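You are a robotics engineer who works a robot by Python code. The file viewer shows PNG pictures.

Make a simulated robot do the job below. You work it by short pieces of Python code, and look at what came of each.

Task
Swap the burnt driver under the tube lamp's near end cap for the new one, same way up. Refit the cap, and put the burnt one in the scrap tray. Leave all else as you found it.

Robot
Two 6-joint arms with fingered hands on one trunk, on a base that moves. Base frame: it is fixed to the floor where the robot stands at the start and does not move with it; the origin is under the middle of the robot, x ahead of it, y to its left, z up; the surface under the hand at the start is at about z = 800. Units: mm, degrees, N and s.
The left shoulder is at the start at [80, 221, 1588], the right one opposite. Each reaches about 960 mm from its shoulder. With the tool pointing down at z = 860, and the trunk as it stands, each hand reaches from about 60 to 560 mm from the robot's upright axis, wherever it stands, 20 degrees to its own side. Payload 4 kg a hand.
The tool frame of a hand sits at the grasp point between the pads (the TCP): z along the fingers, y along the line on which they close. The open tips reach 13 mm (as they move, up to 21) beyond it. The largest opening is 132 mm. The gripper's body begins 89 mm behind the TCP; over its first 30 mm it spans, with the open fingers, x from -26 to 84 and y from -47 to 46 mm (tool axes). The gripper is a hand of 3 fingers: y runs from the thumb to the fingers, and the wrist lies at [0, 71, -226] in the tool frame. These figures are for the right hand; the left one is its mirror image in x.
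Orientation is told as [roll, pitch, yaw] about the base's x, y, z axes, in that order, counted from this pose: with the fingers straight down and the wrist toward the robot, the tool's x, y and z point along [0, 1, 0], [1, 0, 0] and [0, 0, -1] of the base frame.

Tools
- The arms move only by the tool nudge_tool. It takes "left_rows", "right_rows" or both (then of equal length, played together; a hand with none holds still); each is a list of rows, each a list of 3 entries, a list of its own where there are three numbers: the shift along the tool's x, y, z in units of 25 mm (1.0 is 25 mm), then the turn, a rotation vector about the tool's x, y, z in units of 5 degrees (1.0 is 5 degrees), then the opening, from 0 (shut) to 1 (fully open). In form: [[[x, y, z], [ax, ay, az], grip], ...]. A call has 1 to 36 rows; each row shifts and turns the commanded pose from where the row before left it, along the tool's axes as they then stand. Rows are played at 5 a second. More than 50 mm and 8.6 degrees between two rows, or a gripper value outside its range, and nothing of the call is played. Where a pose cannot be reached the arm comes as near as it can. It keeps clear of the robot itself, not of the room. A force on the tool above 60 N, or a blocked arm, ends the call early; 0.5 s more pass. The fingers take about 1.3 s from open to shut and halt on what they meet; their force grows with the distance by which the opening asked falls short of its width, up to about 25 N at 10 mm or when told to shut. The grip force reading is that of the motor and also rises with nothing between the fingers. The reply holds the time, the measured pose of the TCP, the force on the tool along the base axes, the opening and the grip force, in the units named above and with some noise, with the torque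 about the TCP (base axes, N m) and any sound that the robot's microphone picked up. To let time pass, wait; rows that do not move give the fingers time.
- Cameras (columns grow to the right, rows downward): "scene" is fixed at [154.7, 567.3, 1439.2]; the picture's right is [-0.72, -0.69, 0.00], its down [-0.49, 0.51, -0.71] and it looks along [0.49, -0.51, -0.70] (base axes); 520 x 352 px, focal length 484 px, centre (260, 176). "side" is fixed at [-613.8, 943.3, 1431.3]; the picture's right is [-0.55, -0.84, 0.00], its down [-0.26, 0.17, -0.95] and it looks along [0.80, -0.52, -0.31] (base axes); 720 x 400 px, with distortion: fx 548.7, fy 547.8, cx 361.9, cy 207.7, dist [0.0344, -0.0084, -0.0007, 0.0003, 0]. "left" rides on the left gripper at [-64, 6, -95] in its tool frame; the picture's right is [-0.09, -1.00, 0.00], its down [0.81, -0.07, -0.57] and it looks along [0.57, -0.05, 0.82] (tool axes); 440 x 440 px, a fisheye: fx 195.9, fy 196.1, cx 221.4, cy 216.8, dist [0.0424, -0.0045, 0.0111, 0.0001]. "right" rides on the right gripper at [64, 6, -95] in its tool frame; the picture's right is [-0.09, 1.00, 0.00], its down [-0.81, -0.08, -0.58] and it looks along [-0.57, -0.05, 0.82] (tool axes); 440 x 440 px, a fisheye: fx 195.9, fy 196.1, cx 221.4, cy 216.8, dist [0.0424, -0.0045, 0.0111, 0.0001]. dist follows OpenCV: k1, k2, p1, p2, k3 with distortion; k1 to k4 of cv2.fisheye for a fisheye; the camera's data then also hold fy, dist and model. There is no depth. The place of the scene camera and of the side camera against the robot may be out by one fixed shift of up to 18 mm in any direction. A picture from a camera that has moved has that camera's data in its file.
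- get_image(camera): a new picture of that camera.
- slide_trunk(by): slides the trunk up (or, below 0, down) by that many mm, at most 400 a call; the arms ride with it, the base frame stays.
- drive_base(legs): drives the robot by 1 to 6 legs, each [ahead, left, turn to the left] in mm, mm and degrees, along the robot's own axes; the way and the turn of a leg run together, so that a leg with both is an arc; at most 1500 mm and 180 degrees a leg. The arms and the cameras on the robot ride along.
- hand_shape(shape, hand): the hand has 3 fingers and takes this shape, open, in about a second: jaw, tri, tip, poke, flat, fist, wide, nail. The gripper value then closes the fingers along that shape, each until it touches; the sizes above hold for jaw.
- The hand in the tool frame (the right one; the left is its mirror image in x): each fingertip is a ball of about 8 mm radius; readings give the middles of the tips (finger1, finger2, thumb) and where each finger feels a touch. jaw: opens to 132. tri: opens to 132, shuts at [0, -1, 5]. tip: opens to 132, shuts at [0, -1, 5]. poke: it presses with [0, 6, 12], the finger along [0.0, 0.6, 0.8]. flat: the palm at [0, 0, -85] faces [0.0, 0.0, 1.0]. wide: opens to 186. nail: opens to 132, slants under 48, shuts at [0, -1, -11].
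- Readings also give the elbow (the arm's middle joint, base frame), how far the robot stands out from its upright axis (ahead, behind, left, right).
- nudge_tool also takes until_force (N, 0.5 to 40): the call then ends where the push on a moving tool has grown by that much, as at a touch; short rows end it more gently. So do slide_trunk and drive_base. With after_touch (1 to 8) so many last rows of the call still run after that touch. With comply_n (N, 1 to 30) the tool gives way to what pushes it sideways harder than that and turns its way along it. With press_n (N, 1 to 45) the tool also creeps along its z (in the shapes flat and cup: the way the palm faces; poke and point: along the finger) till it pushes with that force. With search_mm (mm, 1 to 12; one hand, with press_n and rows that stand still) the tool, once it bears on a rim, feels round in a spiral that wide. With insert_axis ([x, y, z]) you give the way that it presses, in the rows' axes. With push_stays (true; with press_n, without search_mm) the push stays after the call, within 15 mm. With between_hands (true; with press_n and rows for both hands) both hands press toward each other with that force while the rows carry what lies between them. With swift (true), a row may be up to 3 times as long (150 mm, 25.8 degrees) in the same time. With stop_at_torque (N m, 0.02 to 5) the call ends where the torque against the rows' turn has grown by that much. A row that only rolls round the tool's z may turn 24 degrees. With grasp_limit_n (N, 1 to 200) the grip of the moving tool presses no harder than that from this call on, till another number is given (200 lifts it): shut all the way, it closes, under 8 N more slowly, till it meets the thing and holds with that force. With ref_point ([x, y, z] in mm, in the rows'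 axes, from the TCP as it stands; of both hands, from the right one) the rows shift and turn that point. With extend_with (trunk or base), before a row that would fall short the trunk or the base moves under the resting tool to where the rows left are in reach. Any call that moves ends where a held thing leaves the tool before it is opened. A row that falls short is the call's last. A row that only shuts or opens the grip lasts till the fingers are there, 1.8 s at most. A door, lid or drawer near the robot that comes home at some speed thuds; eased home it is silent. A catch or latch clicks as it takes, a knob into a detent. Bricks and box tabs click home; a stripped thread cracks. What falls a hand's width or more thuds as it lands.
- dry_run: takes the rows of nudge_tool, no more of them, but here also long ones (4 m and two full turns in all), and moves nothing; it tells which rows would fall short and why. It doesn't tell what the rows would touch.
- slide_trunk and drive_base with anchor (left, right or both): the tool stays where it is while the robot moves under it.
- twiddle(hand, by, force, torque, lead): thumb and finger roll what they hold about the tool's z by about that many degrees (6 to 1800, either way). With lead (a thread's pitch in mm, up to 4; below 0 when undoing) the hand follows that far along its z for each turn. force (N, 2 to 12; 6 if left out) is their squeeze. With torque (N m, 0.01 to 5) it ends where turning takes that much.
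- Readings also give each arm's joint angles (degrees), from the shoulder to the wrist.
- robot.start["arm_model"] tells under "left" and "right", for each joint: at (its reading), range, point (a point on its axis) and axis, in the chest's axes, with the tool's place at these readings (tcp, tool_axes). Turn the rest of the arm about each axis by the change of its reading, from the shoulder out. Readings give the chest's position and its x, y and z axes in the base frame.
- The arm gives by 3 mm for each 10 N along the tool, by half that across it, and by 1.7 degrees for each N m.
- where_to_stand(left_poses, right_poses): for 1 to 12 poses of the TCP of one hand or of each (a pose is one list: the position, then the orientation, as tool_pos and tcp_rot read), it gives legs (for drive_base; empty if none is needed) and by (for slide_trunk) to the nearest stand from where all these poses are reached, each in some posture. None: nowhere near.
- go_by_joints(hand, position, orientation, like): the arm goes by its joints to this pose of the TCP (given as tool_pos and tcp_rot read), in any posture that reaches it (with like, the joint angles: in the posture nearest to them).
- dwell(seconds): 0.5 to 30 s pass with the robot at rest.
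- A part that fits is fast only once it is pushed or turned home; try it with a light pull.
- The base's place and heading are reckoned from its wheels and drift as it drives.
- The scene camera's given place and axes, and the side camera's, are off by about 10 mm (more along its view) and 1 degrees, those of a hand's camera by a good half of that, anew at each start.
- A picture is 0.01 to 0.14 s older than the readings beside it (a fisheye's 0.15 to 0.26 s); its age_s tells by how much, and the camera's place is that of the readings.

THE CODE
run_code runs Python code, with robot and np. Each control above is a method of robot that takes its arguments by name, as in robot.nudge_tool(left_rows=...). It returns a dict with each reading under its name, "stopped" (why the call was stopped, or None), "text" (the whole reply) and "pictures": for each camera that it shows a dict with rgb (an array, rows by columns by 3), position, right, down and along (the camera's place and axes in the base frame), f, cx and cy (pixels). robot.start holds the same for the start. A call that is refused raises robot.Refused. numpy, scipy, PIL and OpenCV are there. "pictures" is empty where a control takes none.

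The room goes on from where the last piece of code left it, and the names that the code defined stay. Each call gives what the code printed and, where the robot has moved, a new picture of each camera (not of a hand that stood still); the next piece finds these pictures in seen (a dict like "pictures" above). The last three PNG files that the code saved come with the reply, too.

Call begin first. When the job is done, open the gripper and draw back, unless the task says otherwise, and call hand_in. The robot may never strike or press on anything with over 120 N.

Request:
begin()

```text
The code runs in /workdir/runs/start0.
t: 0.0
left_tool_pos: [574.0, 365.9, 968.5]
left_tcp_rot: [0.1, 0.0, 0.1]
left_ft_force: [0.5, -0.2, 0.1]
left_wrist_torque: [0.02, 0.02, 0.0]
left_grip_width: 131.9
left_gripper_force: 0.1
left_shape: jaw
left_fingertips: [[-12.4, 74.3, 5.0], [12.3, 73.8, 4.4], [-0.5, -75.0, 5.0]]
left_joint angles: [14.5, 36.6, 0.0, 40.6, -10.3, -115.8, -15.7]
left_elbow: [324.0, 285.6, 1309.3]
right_tool_pos: [556.6, -108.4, 945.9]
right_tcp_rot: [-0.1, -0.1, -0.1]
right_ft_force: [-0.4, 0.0, -0.4]
right_wrist_torque: [0.01, -0.01, 0.01]
right_grip_width: 131.8
right_gripper_force: 0.1
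right_shape: jaw
right_fingertips: [[11.9, 74.3, 4.9], [-12.1, 74.2, 5.3], [0.6, -75.6, 4.0]]
right_joint angles: [-11.7, 32.0, 0.0, 44.8, 8.3, -115.7, 12.7]
right_elbow: [304.7, -172.8, 1289.2]
trunk travel left (down, up): [-840.0, 0.0]
robot x, y, heading: [-0.8, 0.8, 0.0]
stands out: [707.0, 290.0, 414.0, 304.0]
chest position: [5.5, 1.1, 1588.2]
chest axes: [[1.0, 0.0, -0.0033], [0.0, 1.0, -0.0007], [0.0033, 0.0007, 1.0]]
at 0 s; pictures: scene, right, left, side
```

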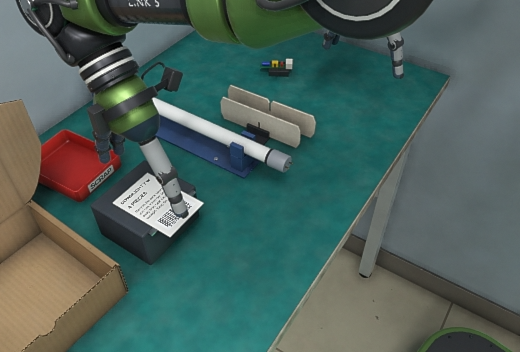

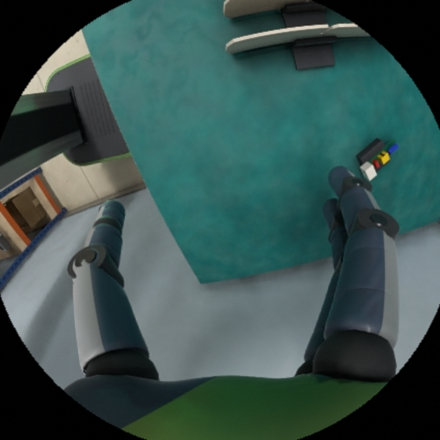

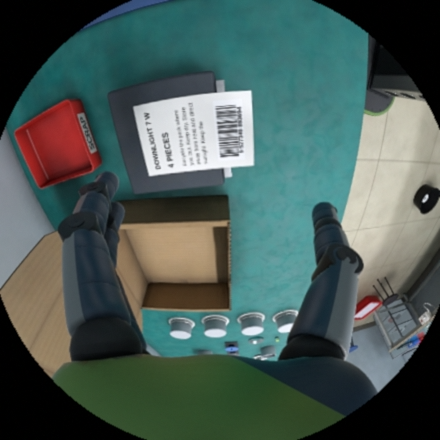

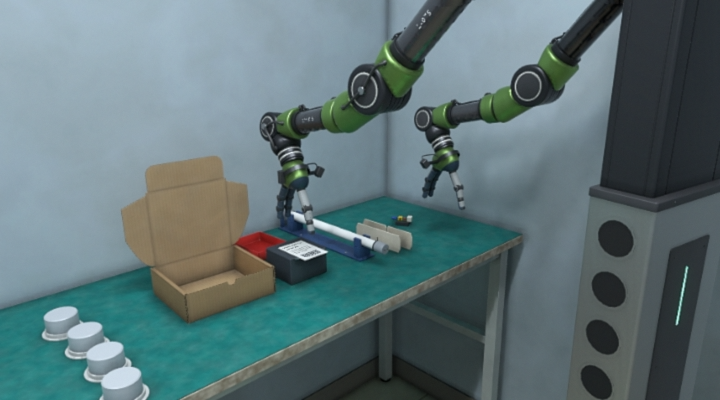

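```python
import numpy as np, cv2
from PIL import Image
print(robot.start.keys())
for k,v in robot.start['pictures'].items():
    print(k,{a:(b if a!='rgb' else b.shape) for a,b in v.items()})
print(robot.start['arm_model'])
def save(name,rgb,box=None,s=3):
    im=Image.fromarray(rgb)
    if box: im=im.crop(box)
    im=im.resize((int(im.width*s),int(im.height*s)),Image.BICUBIC); im.save(name)
P=robot.start['pictures']
save('a.png',P['scene']['rgb'],(130,30,340,200),5)
save('b.png',P['side']['rgb'],(230,170,450,300),5)
save('c.png',P['right']['rgb'],(200,0,440,220),4)
```

```text
dict_keys(['stopped', 'text', 't', 'left_tool_pos', 'left_tcp_rot', 'left_ft_force', 'left_wrist_torque', 'left_grip_width', 'left_gripper_force', 'left_shape', 'left_fingertips', 'left_joint angles', 'left_elbow', 'right_tool_pos', 'right_tcp_rot', 'right_ft_force', 'right_wrist_torque', 'right_grip_width', 'right_gripper_force', 'right_shape', 'right_fingertips', 'right_joint angles', 'right_elbow', 'trunk travel left (down, up)', 'robot x, y, heading', 'stands out', 'chest position', 'chest axes', 'pictures', 'arm_model'])
scene {'position': array([ 154.7,  567.3, 1439.2]), 'right': array([-0.7236, -0.6902,  0.    ]), 'down': array([-0.4854,  0.5089, -0.7109]), 'along': array([ 0.4906, -0.5144, -0.7033]), 'f': 483.6, 'cx': 260.0, 'cy': 176.0, 'age_s': 0.038, 'rgb': (352, 520, 3)}
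right {'position': array([ 562.3,  -42.9, 1041.1]), 'right': array([ 0.9957, -0.0934,  0.0013]), 'down': array([-0.077 , -0.8135,  0.5764]), 'along': array([-0.0528, -0.574 , -0.8171]), 'f': 195.9, 'cx': 221.4, 'cy': 216.8, 'fy': 196.1, 'dist': array([ 0.0424, -0.0045,  0.0111,  0.0001]), 'model': 'fisheye', 'age_s': 0.254, 'rgb': (440, 440, 3)}
left {'position': array([ 580.4,  303.5, 1061.8]), 'right': array([-9.958e-01, -9.230e-02, -7.000e-04]), 'down': array([-0.076 ,  0.8144,  0.5753]), 'along': array([-0.0526,  0.5729, -0.8179]), 'f': 195.9, 'cx': 221.4, 'cy': 216.8, 'fy': 196.1, 'dist': array([ 0.0424, -0.0045,  0.0111,  0.0001]), 'model': 'fisheye', 'age_s': 0.196, 'rgb': (440, 440, 3)}
side {'position': array([-613.8,  943.3, 1431.3]), 'right': array([-0.5472, -0.837 ,  0.    ]), 'down': array([-0.257 ,  0.168 , -0.9517]), 'along': array([ 0.7966, -0.5208, -0.307 ]), 'f': 548.7, 'cx': 361.9, 'cy': 207.7, 'fy': 547.8, 'dist': array([ 0.0344, -0.0084, -0.0007,  0.0003,  0.    ]), 'model': 'radial', 'age_s': 0.048, 'rgb': (400, 720, 3)}
{'left': {'at': [14.45, 36.63, 0.0, 40.58, -10.28, -115.78, -15.71], 'range': [[-107.0, 107.0], [-66.0, 124.0], [0.0, 0.0], [2.0, 147.0], [-164.0, 164.0], [-115.0, 115.0], [-172.0, 172.0]], 'point': [[74.4, 219.6, 104.2], [74.7, 219.7, 0.6], [140.0, 236.5, -89.5], [321.8, 283.3, -276.9], [417.2, 307.9, -337.8], [637.0, 364.5, -388.5], [592.3, 364.6, -442.4]], 'axis': [[-0.0033, -0.0007, 1.0], [0.2496, -0.9684, 0.0001], [0.0, 0.0, 0.0], [0.2496, -0.9684, 0.0001], [-0.9451, -0.2435, 0.218], [0.2079, -0.9625, -0.1741], [0.6382, -0.0014, 0.7699]], 'slides': [False, False, False, False, False, False, False], 'tcp': [567.7, 364.9, -614.5], 'tool_axes': [[0.0006, 1.0, 0.0013], [1.0, -0.0007, 0.006], [0.006, 0.0013, -1.0]]}, 'right': {'at':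 [-11.69, 31.96, 0.0, 44.83, 8.3, -115.72, 12.65], 'range': [[-107.0, 107.0], [-66.0, 124.0], [0.0, 0.0], [2.0, 147.0], [-164.0, 164.0], [-115.0, 115.0], [-172.0, 172.0]], 'point': [[74.4, -222.1, 103.8], [74.7, -222.0, 0.2], [133.4, -209.8, -95.0], [301.6, -175.0, -297.0], [397.7, -155.2, -358.7], [619.6, -109.3, -411.0], [575.0, -109.2, -465.0]], 'axis': [[0.0033, 0.0007, -1.0], [0.2026, -0.9793, 0.0], [0.0, 0.0, 0.0], [0.2026, -0.9793, 0.0], [0.9541, 0.1974, -0.2252], [0.1686, -0.9756, -0.1407], [-0.637, 0.0011, -0.7709]], 'slides': [False, False, False, False, False, False, False], 'tcp': [550.6, -109.0, -637.2], 'tool_axes': [[0.0003, 1.0, 0.0012], [1.0, -0.0003, 0.0076], [0.0076, 0.0012, -1.0]]}}
at 0 s; pictures: a.png, b.png, c.png
```

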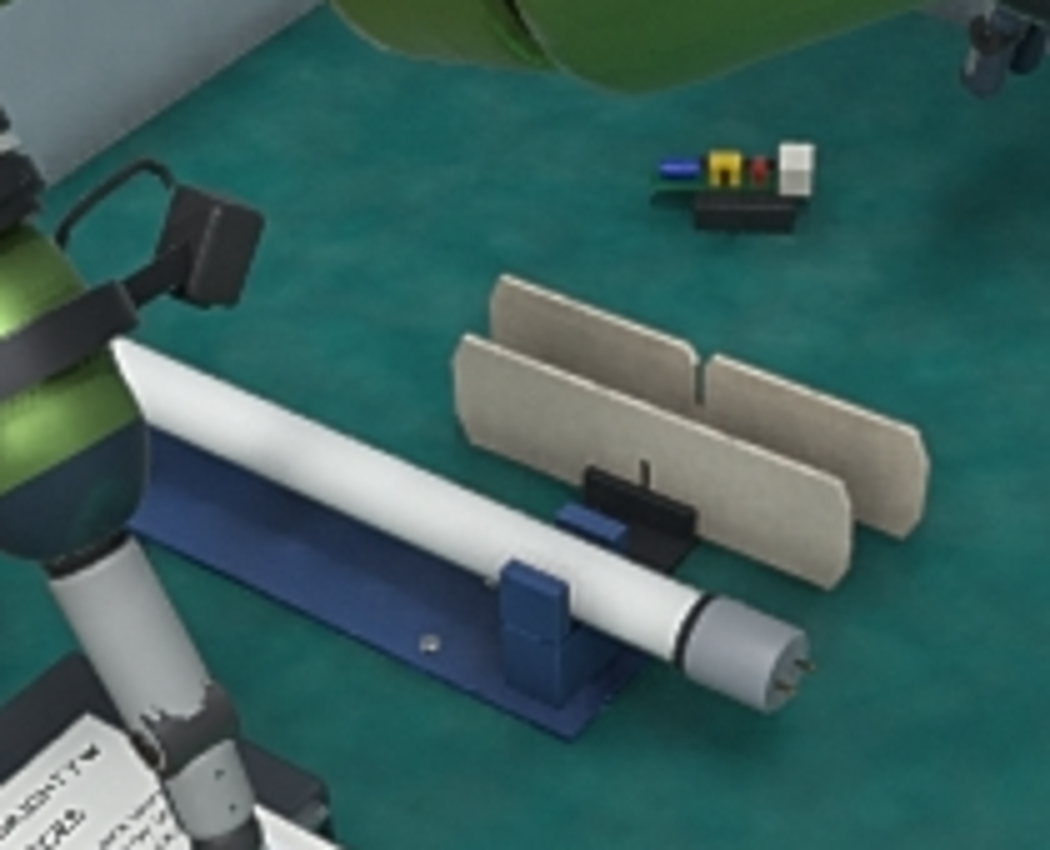

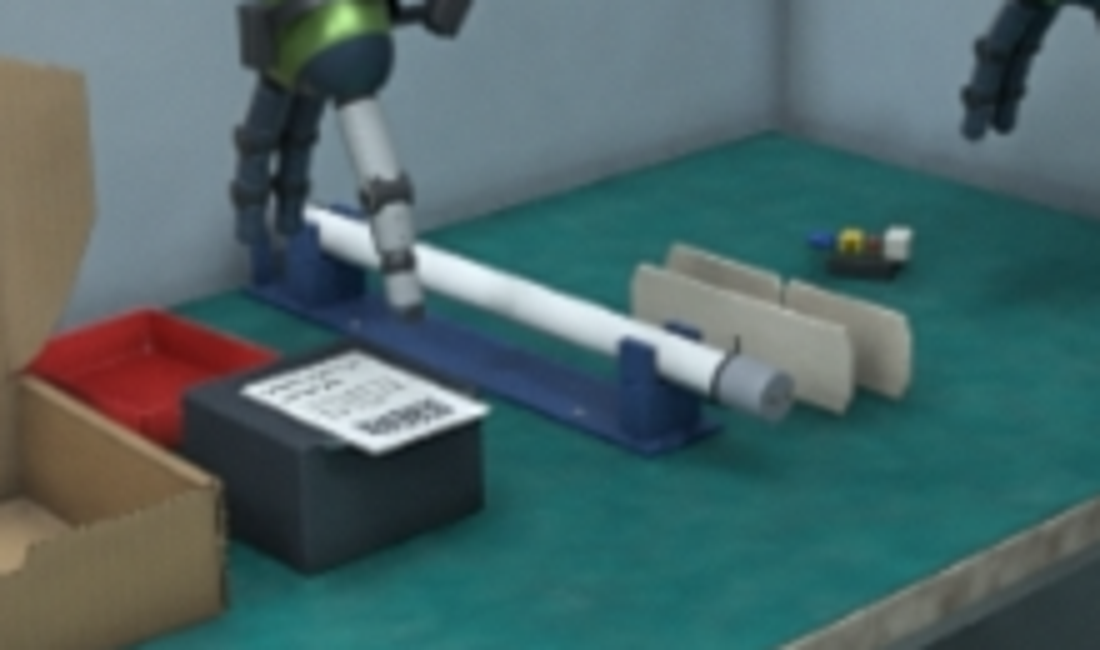

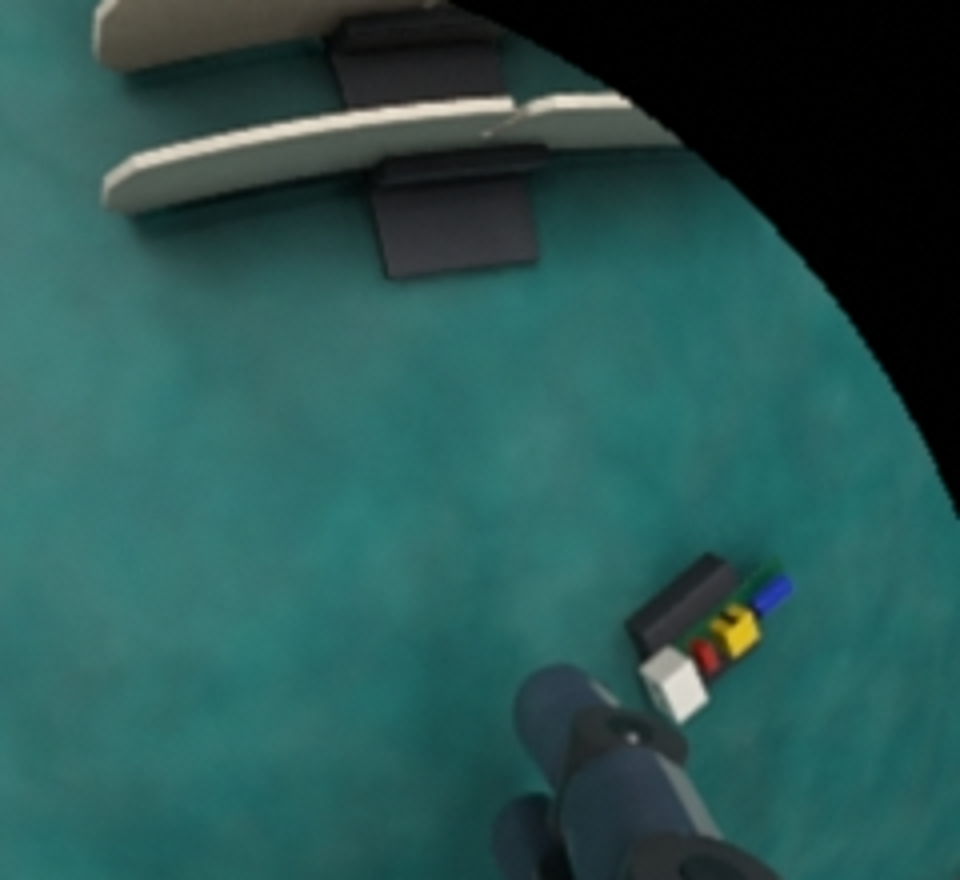

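```python
from scipy.spatial.transform import Rotation as Rot
from scipy.optimize import least_squares
R0=np.array([[0,1,0],[1,0,0],[0,0,-1.]]).T
def rpy2R(r): return Rot.from_euler('xyz',r,degrees=True).as_matrix()@R0
def R2rpy(R): return Rot.from_matrix(R@R0.T).as_euler('xyz',degrees=True)
def KK(c): return np.array([[c['f'],0,c['cx']],[0,c.get('fy',c['f']),c['cy']],[0,0,1.]])
def CR(c): return np.array([c['right'],c['down'],c['along']]).T
def ray(c,u,v):
    p=np.array([[[u,v]]],float)
    m=c.get('model')
    if m=='fisheye':
        x=(u-c['cx'])/c['f']; y=(v-c['cy'])/c['fy']; td=np.hypot(x,y); th=td; k=c['dist']
        for i in range(30): th=td/(1+k[0]*th**2+k[1]*th**4+k[2]*th**6+k[3]*th**8)
        d=np.array([x/max(td,1e-9)*np.sin(th),y/max(td,1e-9)*np.sin(th),np.cos(th)])
    elif m=='radial':
        q=cv2.undistortPoints(p,KK(c),np.array(c['dist']))[0,0]; d=np.array([q[0],q[1],1])
    else: d=np.array([(u-c['cx'])/c['f'],(v-c['cy'])/c['f'],1])
    d=CR(c)@d
    return np.array(c['position'],float),d/np.linalg.norm(d)
def proj(c,P):
    P=np.atleast_2d(P); q=(P-c['position'])@CR(c); m=c.get('model')
    if m=='fisheye':
        r=np.hypot(q[:,0],q[:,1]); th=np.arctan2(r,q[:,2]); k=c['dist']
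        td=th*(1+k[0]*th**2+k[1]*th**4+k[2]*th**6+k[3]*th**8)
        return np.c_[c['cx']+c['f']*td*q[:,0]/np.maximum(r,1e-9),c['cy']+c['fy']*td*q[:,1]/np.maximum(r,1e-9)]
    if m=='radial':
        return cv2.projectPoints(q,np.zeros(3),np.zeros(3),KK(c),np.array(c['dist']))[0][:,0]
    return np.c_[c['cx']+c['f']*q[:,0]/q[:,2],c['cy']+c['f']*q[:,1]/q[:,2]]
def onz(c,u,v,z):
    o,d=ray(c,u,v); return o+d*(z-o[2])/d[2]
def tri(obs):
    A=np.zeros((3,3));b=np.zeros(3);rs=[]
    for c,u,v in obs:
        o,d=ray(c,u,v); M=np.eye(3)-np.outer(d,d); A+=M;b+=M@o; rs.append((o,M))
    X=np.linalg.solve(A,b); return X,[round(float(np.linalg.norm(M@(X-o))),1) for o,M in rs]
np.set_printoptions(precision=1,suppress=True,linewidth=150)
sc,sd,rc,lc=P['scene'],P['side'],P['right'],P['left']
a=lambda x,y:(sc,130+x/5,30+y/5); b=lambda x,y:(sd,230+x/5,170+y/5); c=lambda x,y:(rc,200+x/4,y/4)
print('cap end',tri([a(790,668),b(775,395)]))
print('ring',tri([a(695,630),b(725,373)]))
print('white',tri([a(797,168),b(898,243),c(675,685)]))
print('blue',tri([a(678,168),b(820,240),c(773,595)]))
print('holder corner',tri([a(570,740),b(648,455)]))
print('post top',tri([a(535,572),b(637,343)]))
print('card corner',tri([a(835,588),b(840,413),c(110,68)]))
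print('card2 corner',tri([a(905,538),b(895,398),c(118,212)]))
print('tube far',onz(sd,230+320/5,170+222/5,855), onz(sc,130+130/5,30+380/5,855))
print('tray',onz(sc,75,165,810),onz(lc,55,142,810))
print('table corner',tri([(sc,449,76),(sd,523,236),(rc,201,283)]))
```

```text
cap end (array([554.1,  90. , 847.4]), [10.9, 10.9])
ring (array([590.1, 100.1, 850.3]), [10.3, 10.3])
white (array([ 740.1, -133.7,  852.7]), [22.2, 14.6, 8.4])
blue (array([ 782. , -103.1,  847.7]), [22.8, 14.3, 9.2])
holder corner (array([626. , 129.6, 792.1]), [10.0, 10.0])
post top (array([653.8, 118.6, 851.7]), [10.6, 10.6])
card corner (array([576.2,  33.1, 824.7]), [15.3, 14.0, 4.3])
card2 corner (array([574.4,  -5.5, 826.3]), [15.8, 13.9, 4.6])
tube far [943.7 192.4 855. ] [851.8 139.5 855. ]
tray [867.5 327.4 810. ] [835.2 362.3 810. ]
table corner (array([ 488.4, -393.9,  809.3]), [24.6, 6.9, 18.4])
at 0 s; pictures: none, as the robot has not moved
```

```python
S=dict(robot.start)
G={'left':1.0,'right':1.0}
def upd(r):
    for k,v in r.items():
        if k!='pictures': S[k]=v
    return r
def pose(h): return np.array(S[h+'_tool_pos'],float),rpy2R(S[h+'_tcp_rot'])
def mkrows(p0,Ra,p1,Rb,g,step=25,astep=6,n=None):
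    rv=Rot.from_matrix(Ra.T@Rb).as_rotvec()
    if n is None: n=max(1,int(np.ceil(max(np.linalg.norm(p1-p0)/step,np.degrees(np.linalg.norm(rv))/astep))))
    rows=[];R=Ra.copy()
    for i in range(n):
        rows.append([list(map(float,R.T@(p1-p0)/n/25)),list(map(float,np.degrees(rv)/n/5)),float(g)])
        R=R@Rot.from_rotvec(rv/n).as_matrix()
    return rows
def st(h,r=None):
    print(h,'pos',S[h+'_tool_pos'],'rot',S[h+'_tcp_rot'],'F',S[h+'_ft_force'],'T',S[h+'_wrist_torque'],'w',S[h+'_grip_width'],'gf',S[h+'_gripper_force'],'stop',S['stopped'])
def move(h,p=None,R=None,g=None,step=25,astep=6,hold=0,quiet=False,**kw):
    p0,Ra=pose(h)
    p=p0 if p is None else np.array(p,float)
    if R is None: R=Ra
    R=np.array(R,float)
    if R.shape==(3,): R=rpy2R(R)
    if g is not None: G[h]=g
    rows=mkrows(p0,Ra,p,R,G[h],step,astep)+[[[0,0,0],[0,0,0],G[h]]]*hold
    while rows:
        r=upd(robot.nudge_tool(**{h+'_rows':rows[:36]},**kw)); rows=rows[36:]
        if r['stopped']: break
    if not quiet: st(h)
    return r
def dry(h,p,R):
    p0,Ra=pose(h); R=np.array(R,float)
    if R.shape==(3,): R=rpy2R(R)
    r=robot.dry_run(**{h+'_rows':mkrows(p0,Ra,np.array(p,float),R,G[h],50,8.5)[:36]}); print(r['text'])
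def pic(cam):
    r=robot.get_image(camera=cam); return r['pictures'][cam]
r=move('right',[570,-60,1000],[0,0,0])
r=move('right',[580,110,980],[0,0,0],hold=2)
print(r['text'])
V={}
V['r1']=pic('right'); save('a.png',V['r1']['rgb'],None,2.3)
```

```text
right pos [558.0, -104.4, 948.3] rot [-0.2, 0.0, -0.1] F [0.3, -0.3, 0.2] T [-0.01, 0.01, -0.03] w 131.8 gf 0.1 stop None
right pos [570.9, 9.8, 965.0] rot [-0.2, 0.0, -0.1] F [-0.2, -0.5, 0.2] T [-0.03, 0.02, 0.03] w 131.8 gf 0.1 stop None
t: 2.8
left_tool_pos: [573.3, 365.5, 968.7]
left_tcp_rot: [0.1, 0.1, 0.1]
left_ft_force: [0.6, 0.1, 0.0]
left_wrist_torque: [0.0, -0.02, 0.03]
left_grip_width: 131.9
left_gripper_force: 0.0
left_shape: jaw
left_fingertips: [[-12.4, 74.3, 5.0], [12.3, 73.8, 4.4], [-0.5, -75.0, 5.0]]
left_joint angles: [14.4, 36.5, 0.0, 40.8, -10.3, -115.9, -15.7]
left_elbow: [324.0, 285.6, 1309.3]
right_tool_pos: [570.9, 9.8, 965.0]
right_tcp_rot: [-0.2, 0.0, -0.1]
right_ft_force: [-0.2, -0.5, 0.2]
right_wrist_torque: [-0.03, 0.02, 0.03]
right_grip_width: 131.8
right_gripper_force: 0.1
right_shape: jaw
right_fingertips: [[11.9, 74.3, 4.9], [-12.1, 74.2, 5.3], [0.6, -75.6, 4.0]]
right_joint angles: [-22.4, 52.0, 0.0, 10.1, 14.3, -99.4, 20.0]
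right_elbow: [373.1, -97.5, 1387.8]
right hand out of reach, approached as far as the arm can: row 5 (row 5: the arm is stretched; short by 5.0 mm and 0.0 degrees)
right joints allow a turn about the tool's z of: [10.0, 0.0]
trunk travel left (down, up): [-840.0, 0.0]
robot x, y, heading: [-0.8, 0.8, 0.0]
stands out: [706.0, 290.0, 414.0, 313.0]
chest position: [5.6, 1.3, 1588.4]
chest axes: [[1.0, 0.0, -0.0034], [0.0, 1.0, -0.0008], [0.0034, 0.0008, 1.0]]
at 3 s; pictures: scene, right, side, a.png
```

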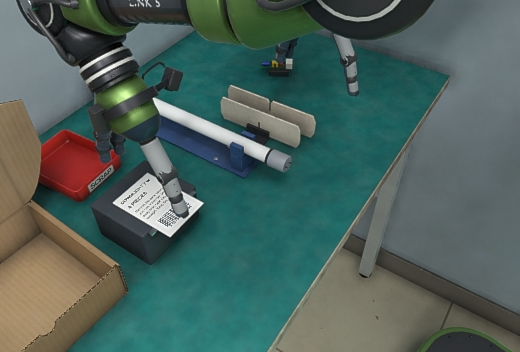

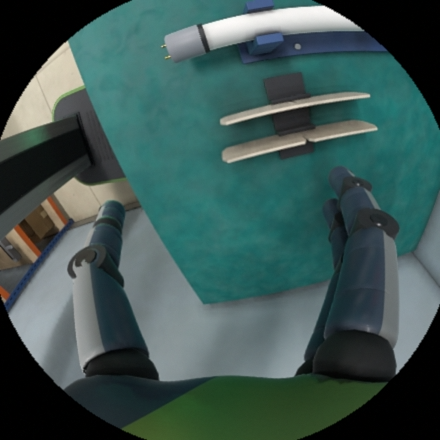

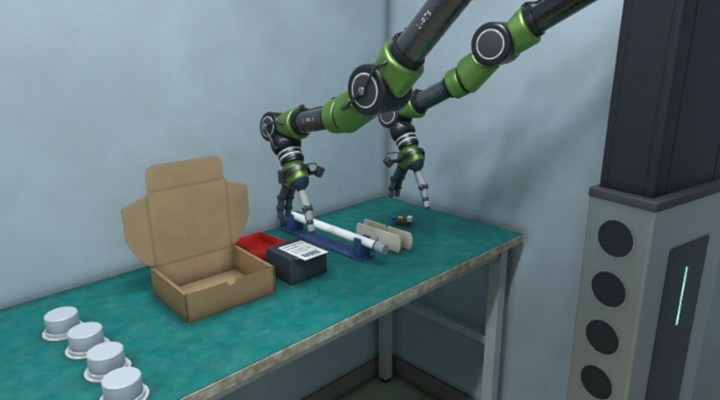

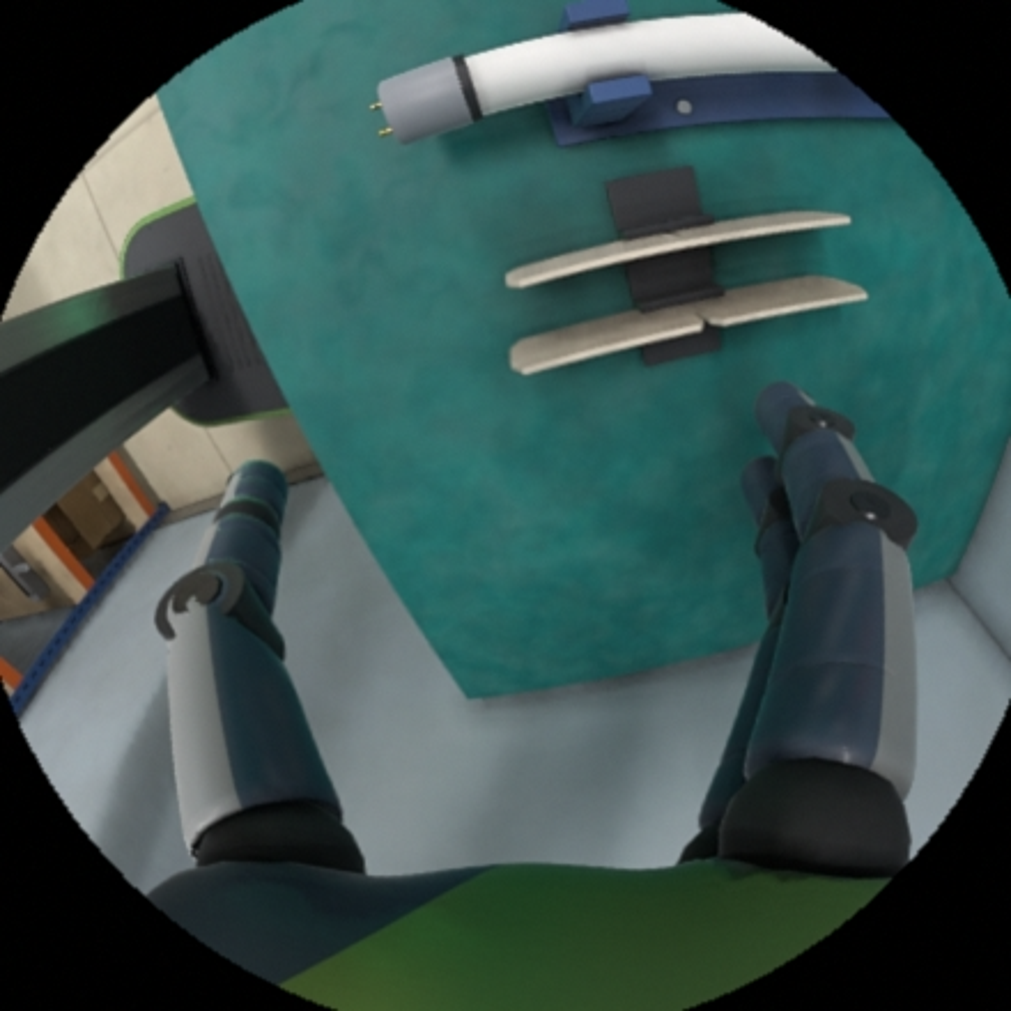

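```python
AM=robot.start['arm_model']
def fk(h,q,full=False):
    m=AM[h]; R=np.eye(3); t=np.zeros(3); pts=[]
    for i in range(7):
        p=np.array(m['point'][i]); pts.append(R@p+t)
        if i==2: continue
        ax=np.array(m['axis'][i]); ax/=np.linalg.norm(ax)
        Ri=Rot.from_rotvec(ax*np.radians(q[i]-m['at'][i])).as_matrix()
        t=t+R@(p-Ri@p); R=R@Ri
    out=(R@np.array(m['tcp'])+t, R@np.array(m['tool_axes']).T)
    return out+(pts,) if full else out
def chest(): return np.array(S['chest position']),np.array(S['chest axes']).T
idx=[0,1,3,4,5,6]
def ik(h,p,R,ch=None,q0=None,tries=12):
    cp,cR=ch if ch is not None else chest()
    R=np.array(R,float)
    if R.shape==(3,): R=rpy2R(R)
    pl=cR.T@(np.array(p)-cp); Rl=cR.T@R
    rg=np.array(AM[h]['range'])[idx]; sols=[]
    def f(x):
        q=np.zeros(7);q[idx]=x; a,b=fk(h,q)
        return np.r_[a-pl,300*Rot.from_matrix(b@Rl.T).as_rotvec()]
    rs=np.random.RandomState(0)
    for k in range(tries):
        x0=np.array(q0 if q0 is not None else S[h+'_joint angles'])[idx] if k==0 else rs.uniform(rg[:,0],rg[:,1])
        x0=np.clip(x0,rg[:,0]+.1,rg[:,1]-.1)
        s=least_squares(f,x0,bounds=(rg[:,0],rg[:,1]),max_nfev=40)
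        if s.cost<1 and not any(np.abs(s.x-o).max()<2 for o in sols): sols.append(s.x)
    return sols
cp,cR=chest(); a_,b_=fk('right',S['right_joint angles']); print(cp+cR@a_,R2rpy(cR@b_))
import time;t0=time.time()
for dz in (0,-150):
  for h in ('right','left'):
    for yaw in (100,-80):
        print(dz,h,yaw,ik(h,[560,90,850],[0,0,yaw],ch=(cp+[0,0,dz],cR),tries=4))
print(time.time()-t0)
r1=V['r1']
print('card corner',tri([(rc,200+118/4,212/4),(r1,525/2.3,373/2.3)]))
print('table corner',tri([(rc,201,283),(r1,470/2.3,698/2.3)]))
print('cap',onz(r1,385/2.3,115/2.3,850),onz(r1,467/2.3,88/2.3,850),onz(r1,740/2.3,45/2.3,850))
print('white',onz(rc,200+675/4,685/4,830),onz(rc,200+773/4,595/4,830))
```

```text
[568.3   9.  968. ] [-0.  -0.2 -0. ]
0 right 100 []
0 right -80 []
0 left 100 [array([ -7.5,  22.6,  42. ,  45.2, -59.8,  85.5]), array([  -7.5,   22.6,   42. , -134.8,   59.8,  -94.5])]
0 left -80 []
-150 right 100 [array([-39.1,  41.1,  37.5, 145.4,  98.9, 119.9])]
-150 right -80 [array([-26.1,  27.6,  60.8,  39.1, -78.4, 101.4]), array([ -26.1,   27.6,   60.8, -140.9,   78.4,  -78.6])]
-150 left 100 [array([ -7.5,  14. ,  81. ,  38.2, -82.8, 106.7]), array([  -7.5,   14. ,   81. , -141.8,   82.8,  -73.3])]
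-150 left -80 [array([ -22.2,   24.3,   65.8,  -35.4, -110.2,  -64.4]), array([-22.2,  24.3,  65.8, 144.6, 110.2, 115.6])]
1.5859034061431885
card corner (array([575.3,  -3.3, 838.2]), [1.6, 1.6])
table corner (array([ 490.3, -370.2,  803.9]), [0.3, 0.3])
cap [528.6 127.9 850. ] [564.1 133.8 850. ] [683.1 154.6 850. ]
white [ 753.4 -135.2  830. ] [ 789.6 -101.4  830. ]
at 3 s; pictures: none, as the robot has not moved
```

```python
for dz in (0,-100,-150,-200):
    print(dz,'R',ik('right',[520,-60,1000],[0,0,-80],ch=(cp+[0,0,dz],cR),tries=2))
    print(dz,'L',ik('left',[600,300,1020],[0,0,100],ch=(cp+[0,0,dz],cR),tries=2))
dry('left',[560,330,1020],[0,0,90])
dry('right',[500,-100,1020],[0,0,-80])
```

```text
0 R [array([-11.4,  12.3,  83.3,  40.1, -93.4,  94.6])]
0 L [array([ 16.3,  23.6,  70.3,  40.1, -97.1,  87.7])]
-100 R [array([ -11.4,   14.3,   97.4,   41.8, -105.6,  105.3])]
-100 L [array([  16.3,   25.2,   84.6,   42.5, -109. ,   98.4])]
-150 R [array([ -11.4,   16.8,  102.7,   43.6, -111.3,  110.9])]
-150 L [array([  16.3,   27.6,   89.5,   44.5, -114.3,  103.8])]
-200 R []
-200 L []
left hand would fall short: row 1, 2, 3, 4, 5, 6, 7, 8, 9, 10, 11 (row 1: joint 5 at its end (1 is at the shoulder); short by 6.0 mm and 5.0 degrees; another posture of the arm reaches the last pose; with extend_with the robot looks for a place from which the rows are in reach)
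left fingertips at the last pose, as now bent (base frame): [[571.0, 404.0, 1017.0], [547.0, 404.0, 1017.0], [559.0, 255.0, 1018.0]]
every row is in reach
right fingertips at the last pose, as now bent (base frame): [[522.0, -173.0, 1016.0], [498.0, -177.0, 1016.0], [484.0, -28.0, 1018.0]]
at 3 s; pictures: scene, side
```

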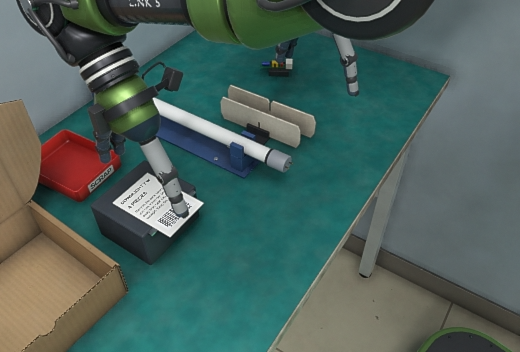

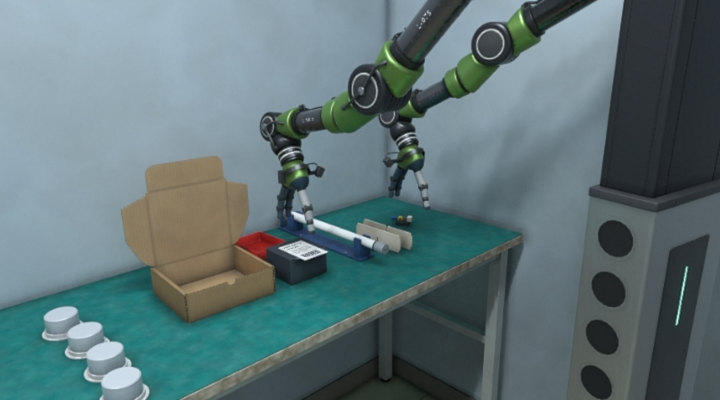

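```python
move('right',[520,-100,1000],[0,0,-80])
move('left',[574,366,968],[0,0,45])
move('left',[600,330,1020],[0,0,100])
r=upd(robot.slide_trunk(by=-100,anchor='both')); print(r['text'])
```

```text
right pos [516.6, -101.2, 1001.4] rot [0.0, 0.1, -79.8] F [-0.3, 0.5, -0.4] T [-0.01, -0.03, -0.04] w 131.8 gf 0.0 stop None
left pos [573.4, 366.8, 968.4] rot [0.0, 0.1, 44.8] F [-1.0, 0.2, 0.5] T [0.01, -0.02, -0.03] w 131.9 gf 0.0 stop None
left pos [600.7, 329.6, 1021.2] rot [0.0, 0.1, 100.1] F [0.2, -0.1, -0.5] T [-0.03, -0.01, -0.02] w 131.9 gf 0.1 stop None
t: 14.7
left_tool_pos: [598.5, 329.1, 1021.5]
left_tcp_rot: [0.0, 0.1, 100.1]
left_ft_force: [0.1, 0.3, -0.6]
left_wrist_torque: [-0.01, 0.03, 0.02]
left_grip_width: 131.9
left_gripper_force: 0.0
left_shape: jaw
left_fingertips: [[-12.4, 74.3, 5.0], [12.3, 73.8, 4.4], [-0.5, -75.0, 5.0]]
left_joint angles: [19.5, 26.2, 0.0, 83.6, 42.9, -110.9, 96.1]
left_elbow: [268.3, 288.0, 1168.7]
right_tool_pos: [517.1, -100.3, 1001.5]
right_tcp_rot: [0.0, 0.1, -79.8]
right_ft_force: [-0.4, -0.8, 0.9]
right_wrist_torque: [0.01, -0.04, 0.02]
right_grip_width: 131.8
right_gripper_force: 0.1
right_shape: jaw
right_fingertips: [[11.9, 74.3, 4.9], [-12.1, 74.2, 5.3], [0.6, -75.6, 4.0]]
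right_joint angles: [-6.2, 12.6, 0.0, 100.3, 43.0, -109.7, 102.2]
right_elbow: [198.4, -208.4, 1129.6]
trunk travel left (down, up): [-740.0, 100.0]
robot x, y, heading: [-0.8, 0.8, 0.0]
stands out: [688.0, 290.0, 459.0, 299.0]
chest position: [4.2, 1.2, 1488.7]
chest axes: [[1.0, 0.0, -0.0028], [0.0, 1.0, -0.0006], [0.0028, 0.0006, 1.0]]
at 15 s; pictures: scene, right, left, side
```

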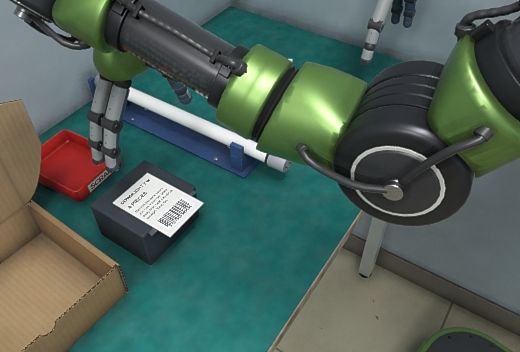

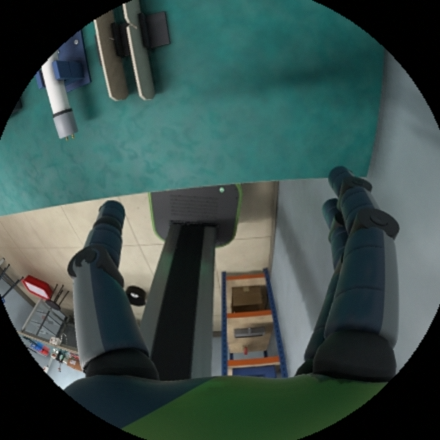

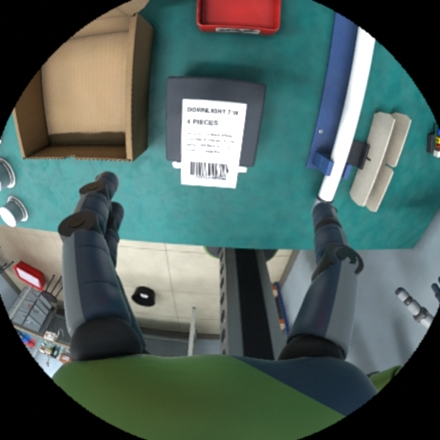

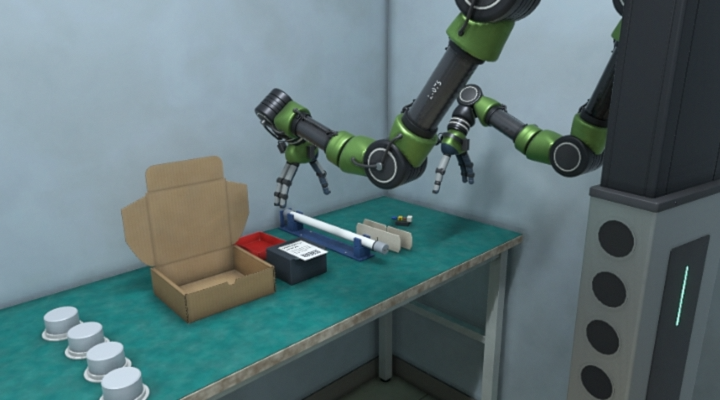

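```python
V['l1']=seen['left']; V['r2']=seen['right']
print(ik('left',[760,180,1000],[0,0,100],tries=1))
move('left',[750,175,1000],[0,0,100],hold=3)
V['l2']=pic('left'); save('a.png',V['l2']['rgb'],None,2.3)
```

```text
[array([  2.5,  59.1,  19.8,  40.9, -76.7,  88.5])]
left pos [752.0, 175.7, 999.5] rot [0.1, 0.1, 100.1] F [-0.3, 0.8, 0.4] T [0.03, 0.01, -0.02] w 131.9 gf 0.1 stop None
at 17 s; pictures: scene, left, side, a.png
```

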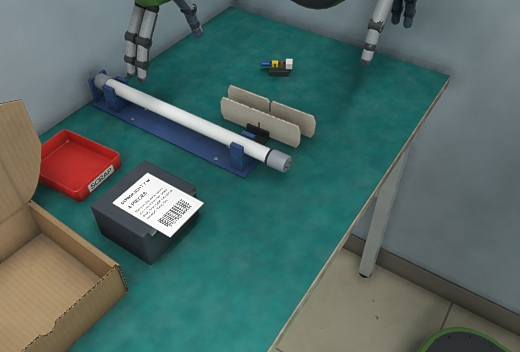

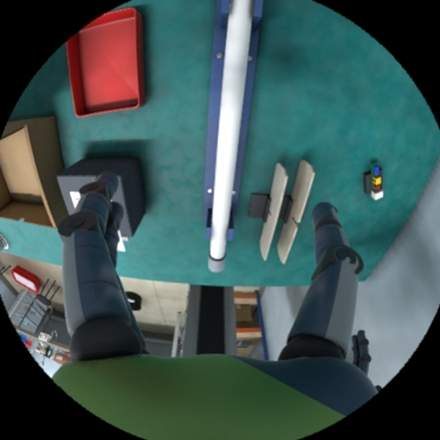

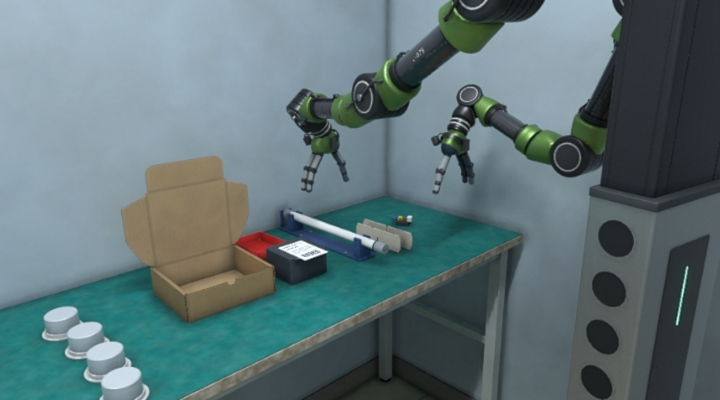

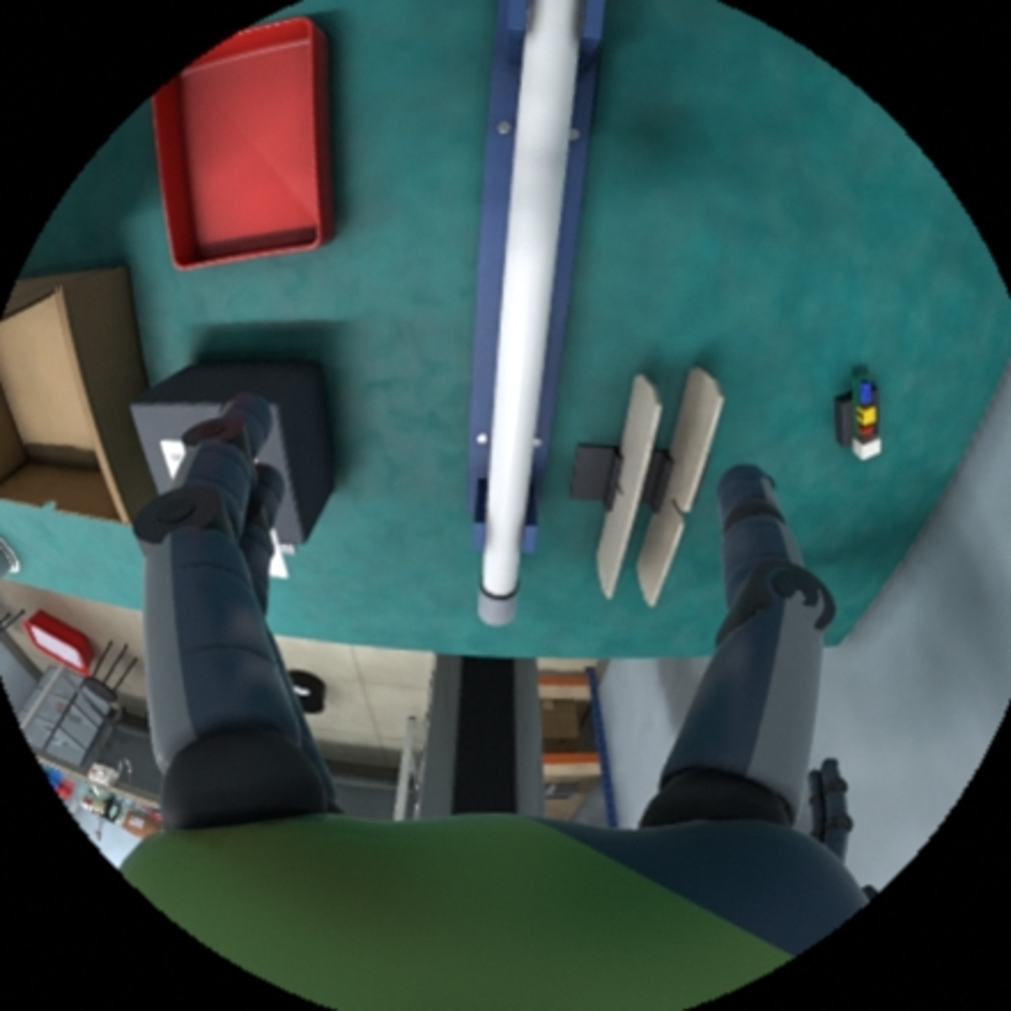

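```python
save('b.png',seen['scene']['rgb'],(70,50,310,190),4.5)
def rect(c,target,fov=40,size=900,up=None):
    # virtual pinhole view toward a 3D target
    o=np.array(c['position'],float); z=np.array(target)-o; z/=np.linalg.norm(z)
    d=np.array(c['down']) if up is None else -np.array(up,float)
    x=np.cross(d,z); x/=np.linalg.norm(x); y=np.cross(z,x)
    f=size/2/np.tan(np.radians(fov/2))
    u,v=np.meshgrid(np.arange(size),np.arange(size))
    D=((u-size/2)/f)[...,None]*x+((v-size/2)/f)[...,None]*y+z
    uv=proj(c,o+100*D.reshape(-1,3)).reshape(size,size,2).astype(np.float32)
    img=cv2.remap(c['rgb'],uv[...,0],uv[...,1],cv2.INTER_CUBIC)
    return dict(rgb=img,position=o,right=x,down=y,along=z,f=f,cx=size/2,cy=size/2)
move('left',[570,135,930],[0,0,100],hold=3)
V['l3']=pic('left'); W={}
W['l3']=rect(V['l3'],[580,135,850],60); save('a.png',W['l3']['rgb'],None,1)
```

```text
left pos [569.7, 134.6, 930.9] rot [-0.3, -0.3, 100.0] F [-0.3, -0.6, 0.4] T [-0.03, 0.0, 0.01] w 131.9 gf 0.1 stop None
at 20 s; pictures: scene, left, side, b.png, a.png
```

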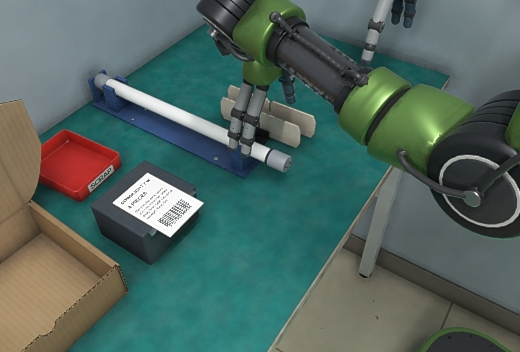

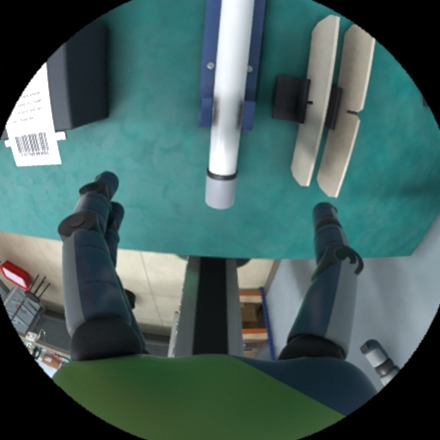

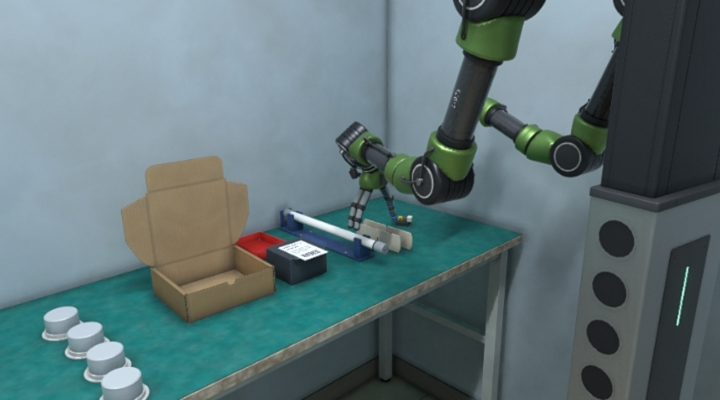

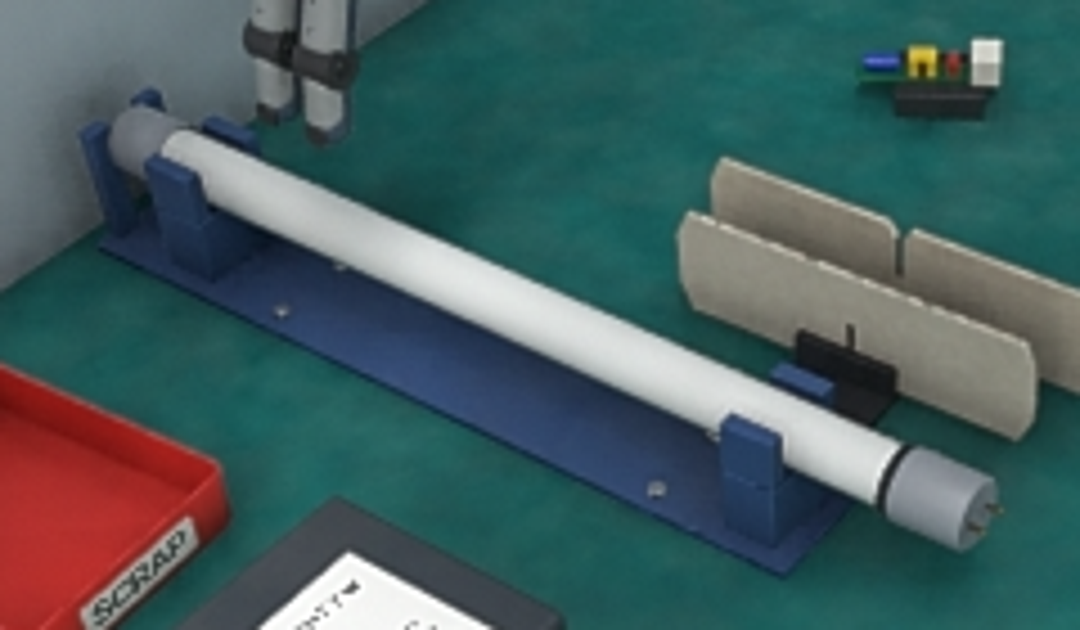

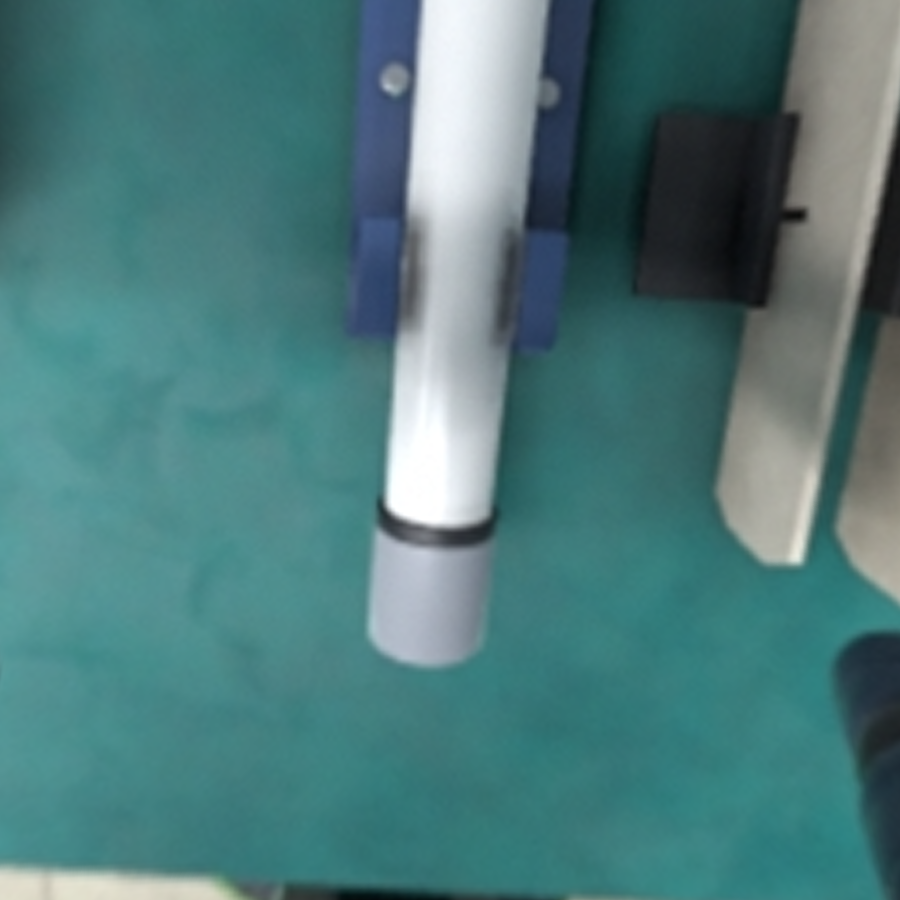

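```python
move('left',[520,300,1000],[0,0,100])
r=upd(robot.drive_base(legs=[[100,0,0]])); print(r['text'])
cp,cR=chest()
for dz in (0,-50,-100):
    ch=(cp+[0,0,dz],cR)
    print(dz,'drv -47',ik('right',[755,-135,830],[0,0,-47],ch=ch,tries=1),ik('right',[755,-135,920],[0,0,-47],ch=ch,tries=1))
    print(dz,'tube R',ik('right',[545,130,850],[0,0,-80],ch=ch,tries=1),ik('right',[470,118,850],[0,0,-80],ch=ch,tries=1))
    print(dz,'tube L',ik('left',[545,130,850],[0,0,100],ch=ch,tries=1),ik('left',[470,118,850],[0,0,100],ch=ch,tries=1))
```

```text
left pos [520.7, 300.0, 999.2] rot [-0.1, 0.4, 100.0] F [-0.3, 0.2, 0.5] T [0.01, 0.02, 0.03] w 131.9 gf 0.0 stop None
t: 24.2
left_tool_pos: [616.9, 302.6, 999.6]
left_tcp_rot: [-0.1, 0.3, 100.1]
left_ft_force: [1.0, 0.1, -0.8]
left_wrist_torque: [0.03, 0.01, -0.01]
left_grip_width: 131.9
left_gripper_force: 0.0
left_shape: jaw
left_fingertips: [[-12.4, 74.3, 5.0], [12.3, 73.8, 4.4], [-0.5, -75.0, 5.0]]
left_joint angles: [19.5, 12.7, 0.0, 99.5, 43.7, -112.6, 97.9]
left_elbow: [290.9, 260.4, 1131.1]
right_tool_pos: [614.6, -101.2, 1001.8]
right_tcp_rot: [0.0, 0.1, -79.7]
right_ft_force: [-0.3, -0.2, -1.1]
right_wrist_torque: [0.0, 0.02, 0.01]
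right_grip_width: 131.8
right_gripper_force: 0.1
right_shape: jaw
right_fingertips: [[11.9, 74.3, 4.9], [-12.1, 74.2, 5.3], [0.6, -75.6, 4.0]]
right_joint angles: [-6.2, 12.6, 0.0, 100.2, 43.1, -109.7, 102.1]
right_elbow: [297.7, -206.8, 1132.5]
trunk travel left (down, up): [-741.0, 99.0]
robot x, y, heading: [101.0, -2.6, -0.2]
stands out: [607.0, 290.0, 431.0, 299.0]
chest position: [100.4, 1.0, 1489.4]
chest axes: [[1.0, 0.0007, -0.0012], [-0.0007, 1.0, -0.0005], [0.0012, 0.0005, 1.0]]
0 drv -47 [] [array([  -3.1,   49.5,   24.5,   30.1, -100.8,   48.7])]
0 tube R [array([-36.4,  15.3,  70.5,  37.8, -70.1, 108.2])] [array([-41.3,   4.3,  84.7,  35.9, -69.8, 114.5])]
0 tube L [array([ -3.4,  -3.4,  93.3,  39.2, -81.5, 100.4])] [array([ -6.8, -14.6, 103.8,  38.9, -78.9, 102.6])]
-50 drv -47 [] [array([  -3.1,   44.1,   43.5,   32.2, -112.4,   56. ])]
-50 tube R [array([-36.4,  14.4,  80.1,  36.3, -77.1, 113.7])] [array([-41.3,   3.9,  93.5,  34.4, -76.7, 119.5])]
-50 tube L [array([ -3.4,  -3.7, 102. ,  38.8, -88. , 105.7])] [array([ -6.8, -14.9, 112.5,  38.2, -85.4, 107.8])]
-100 drv -47 [array([  -3.1,   47.5,   30.2,   30.5, -104. ,   50.6])] []
-100 tube R [array([-36.4,  14.7,  88. ,  35.4, -83.7, 118.5])] [array([-41.3,   4.7, 101. ,  33.6, -83.5, 124.2])]
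-100 tube L [array([ -3.4,  -2.8, 109.5,  38.9, -94.5, 110.9])] [array([ -6.8, -14.2, 120.2,  38.1, -92. , 113. ])]
at 24 s; pictures: scene, right, left, side
```

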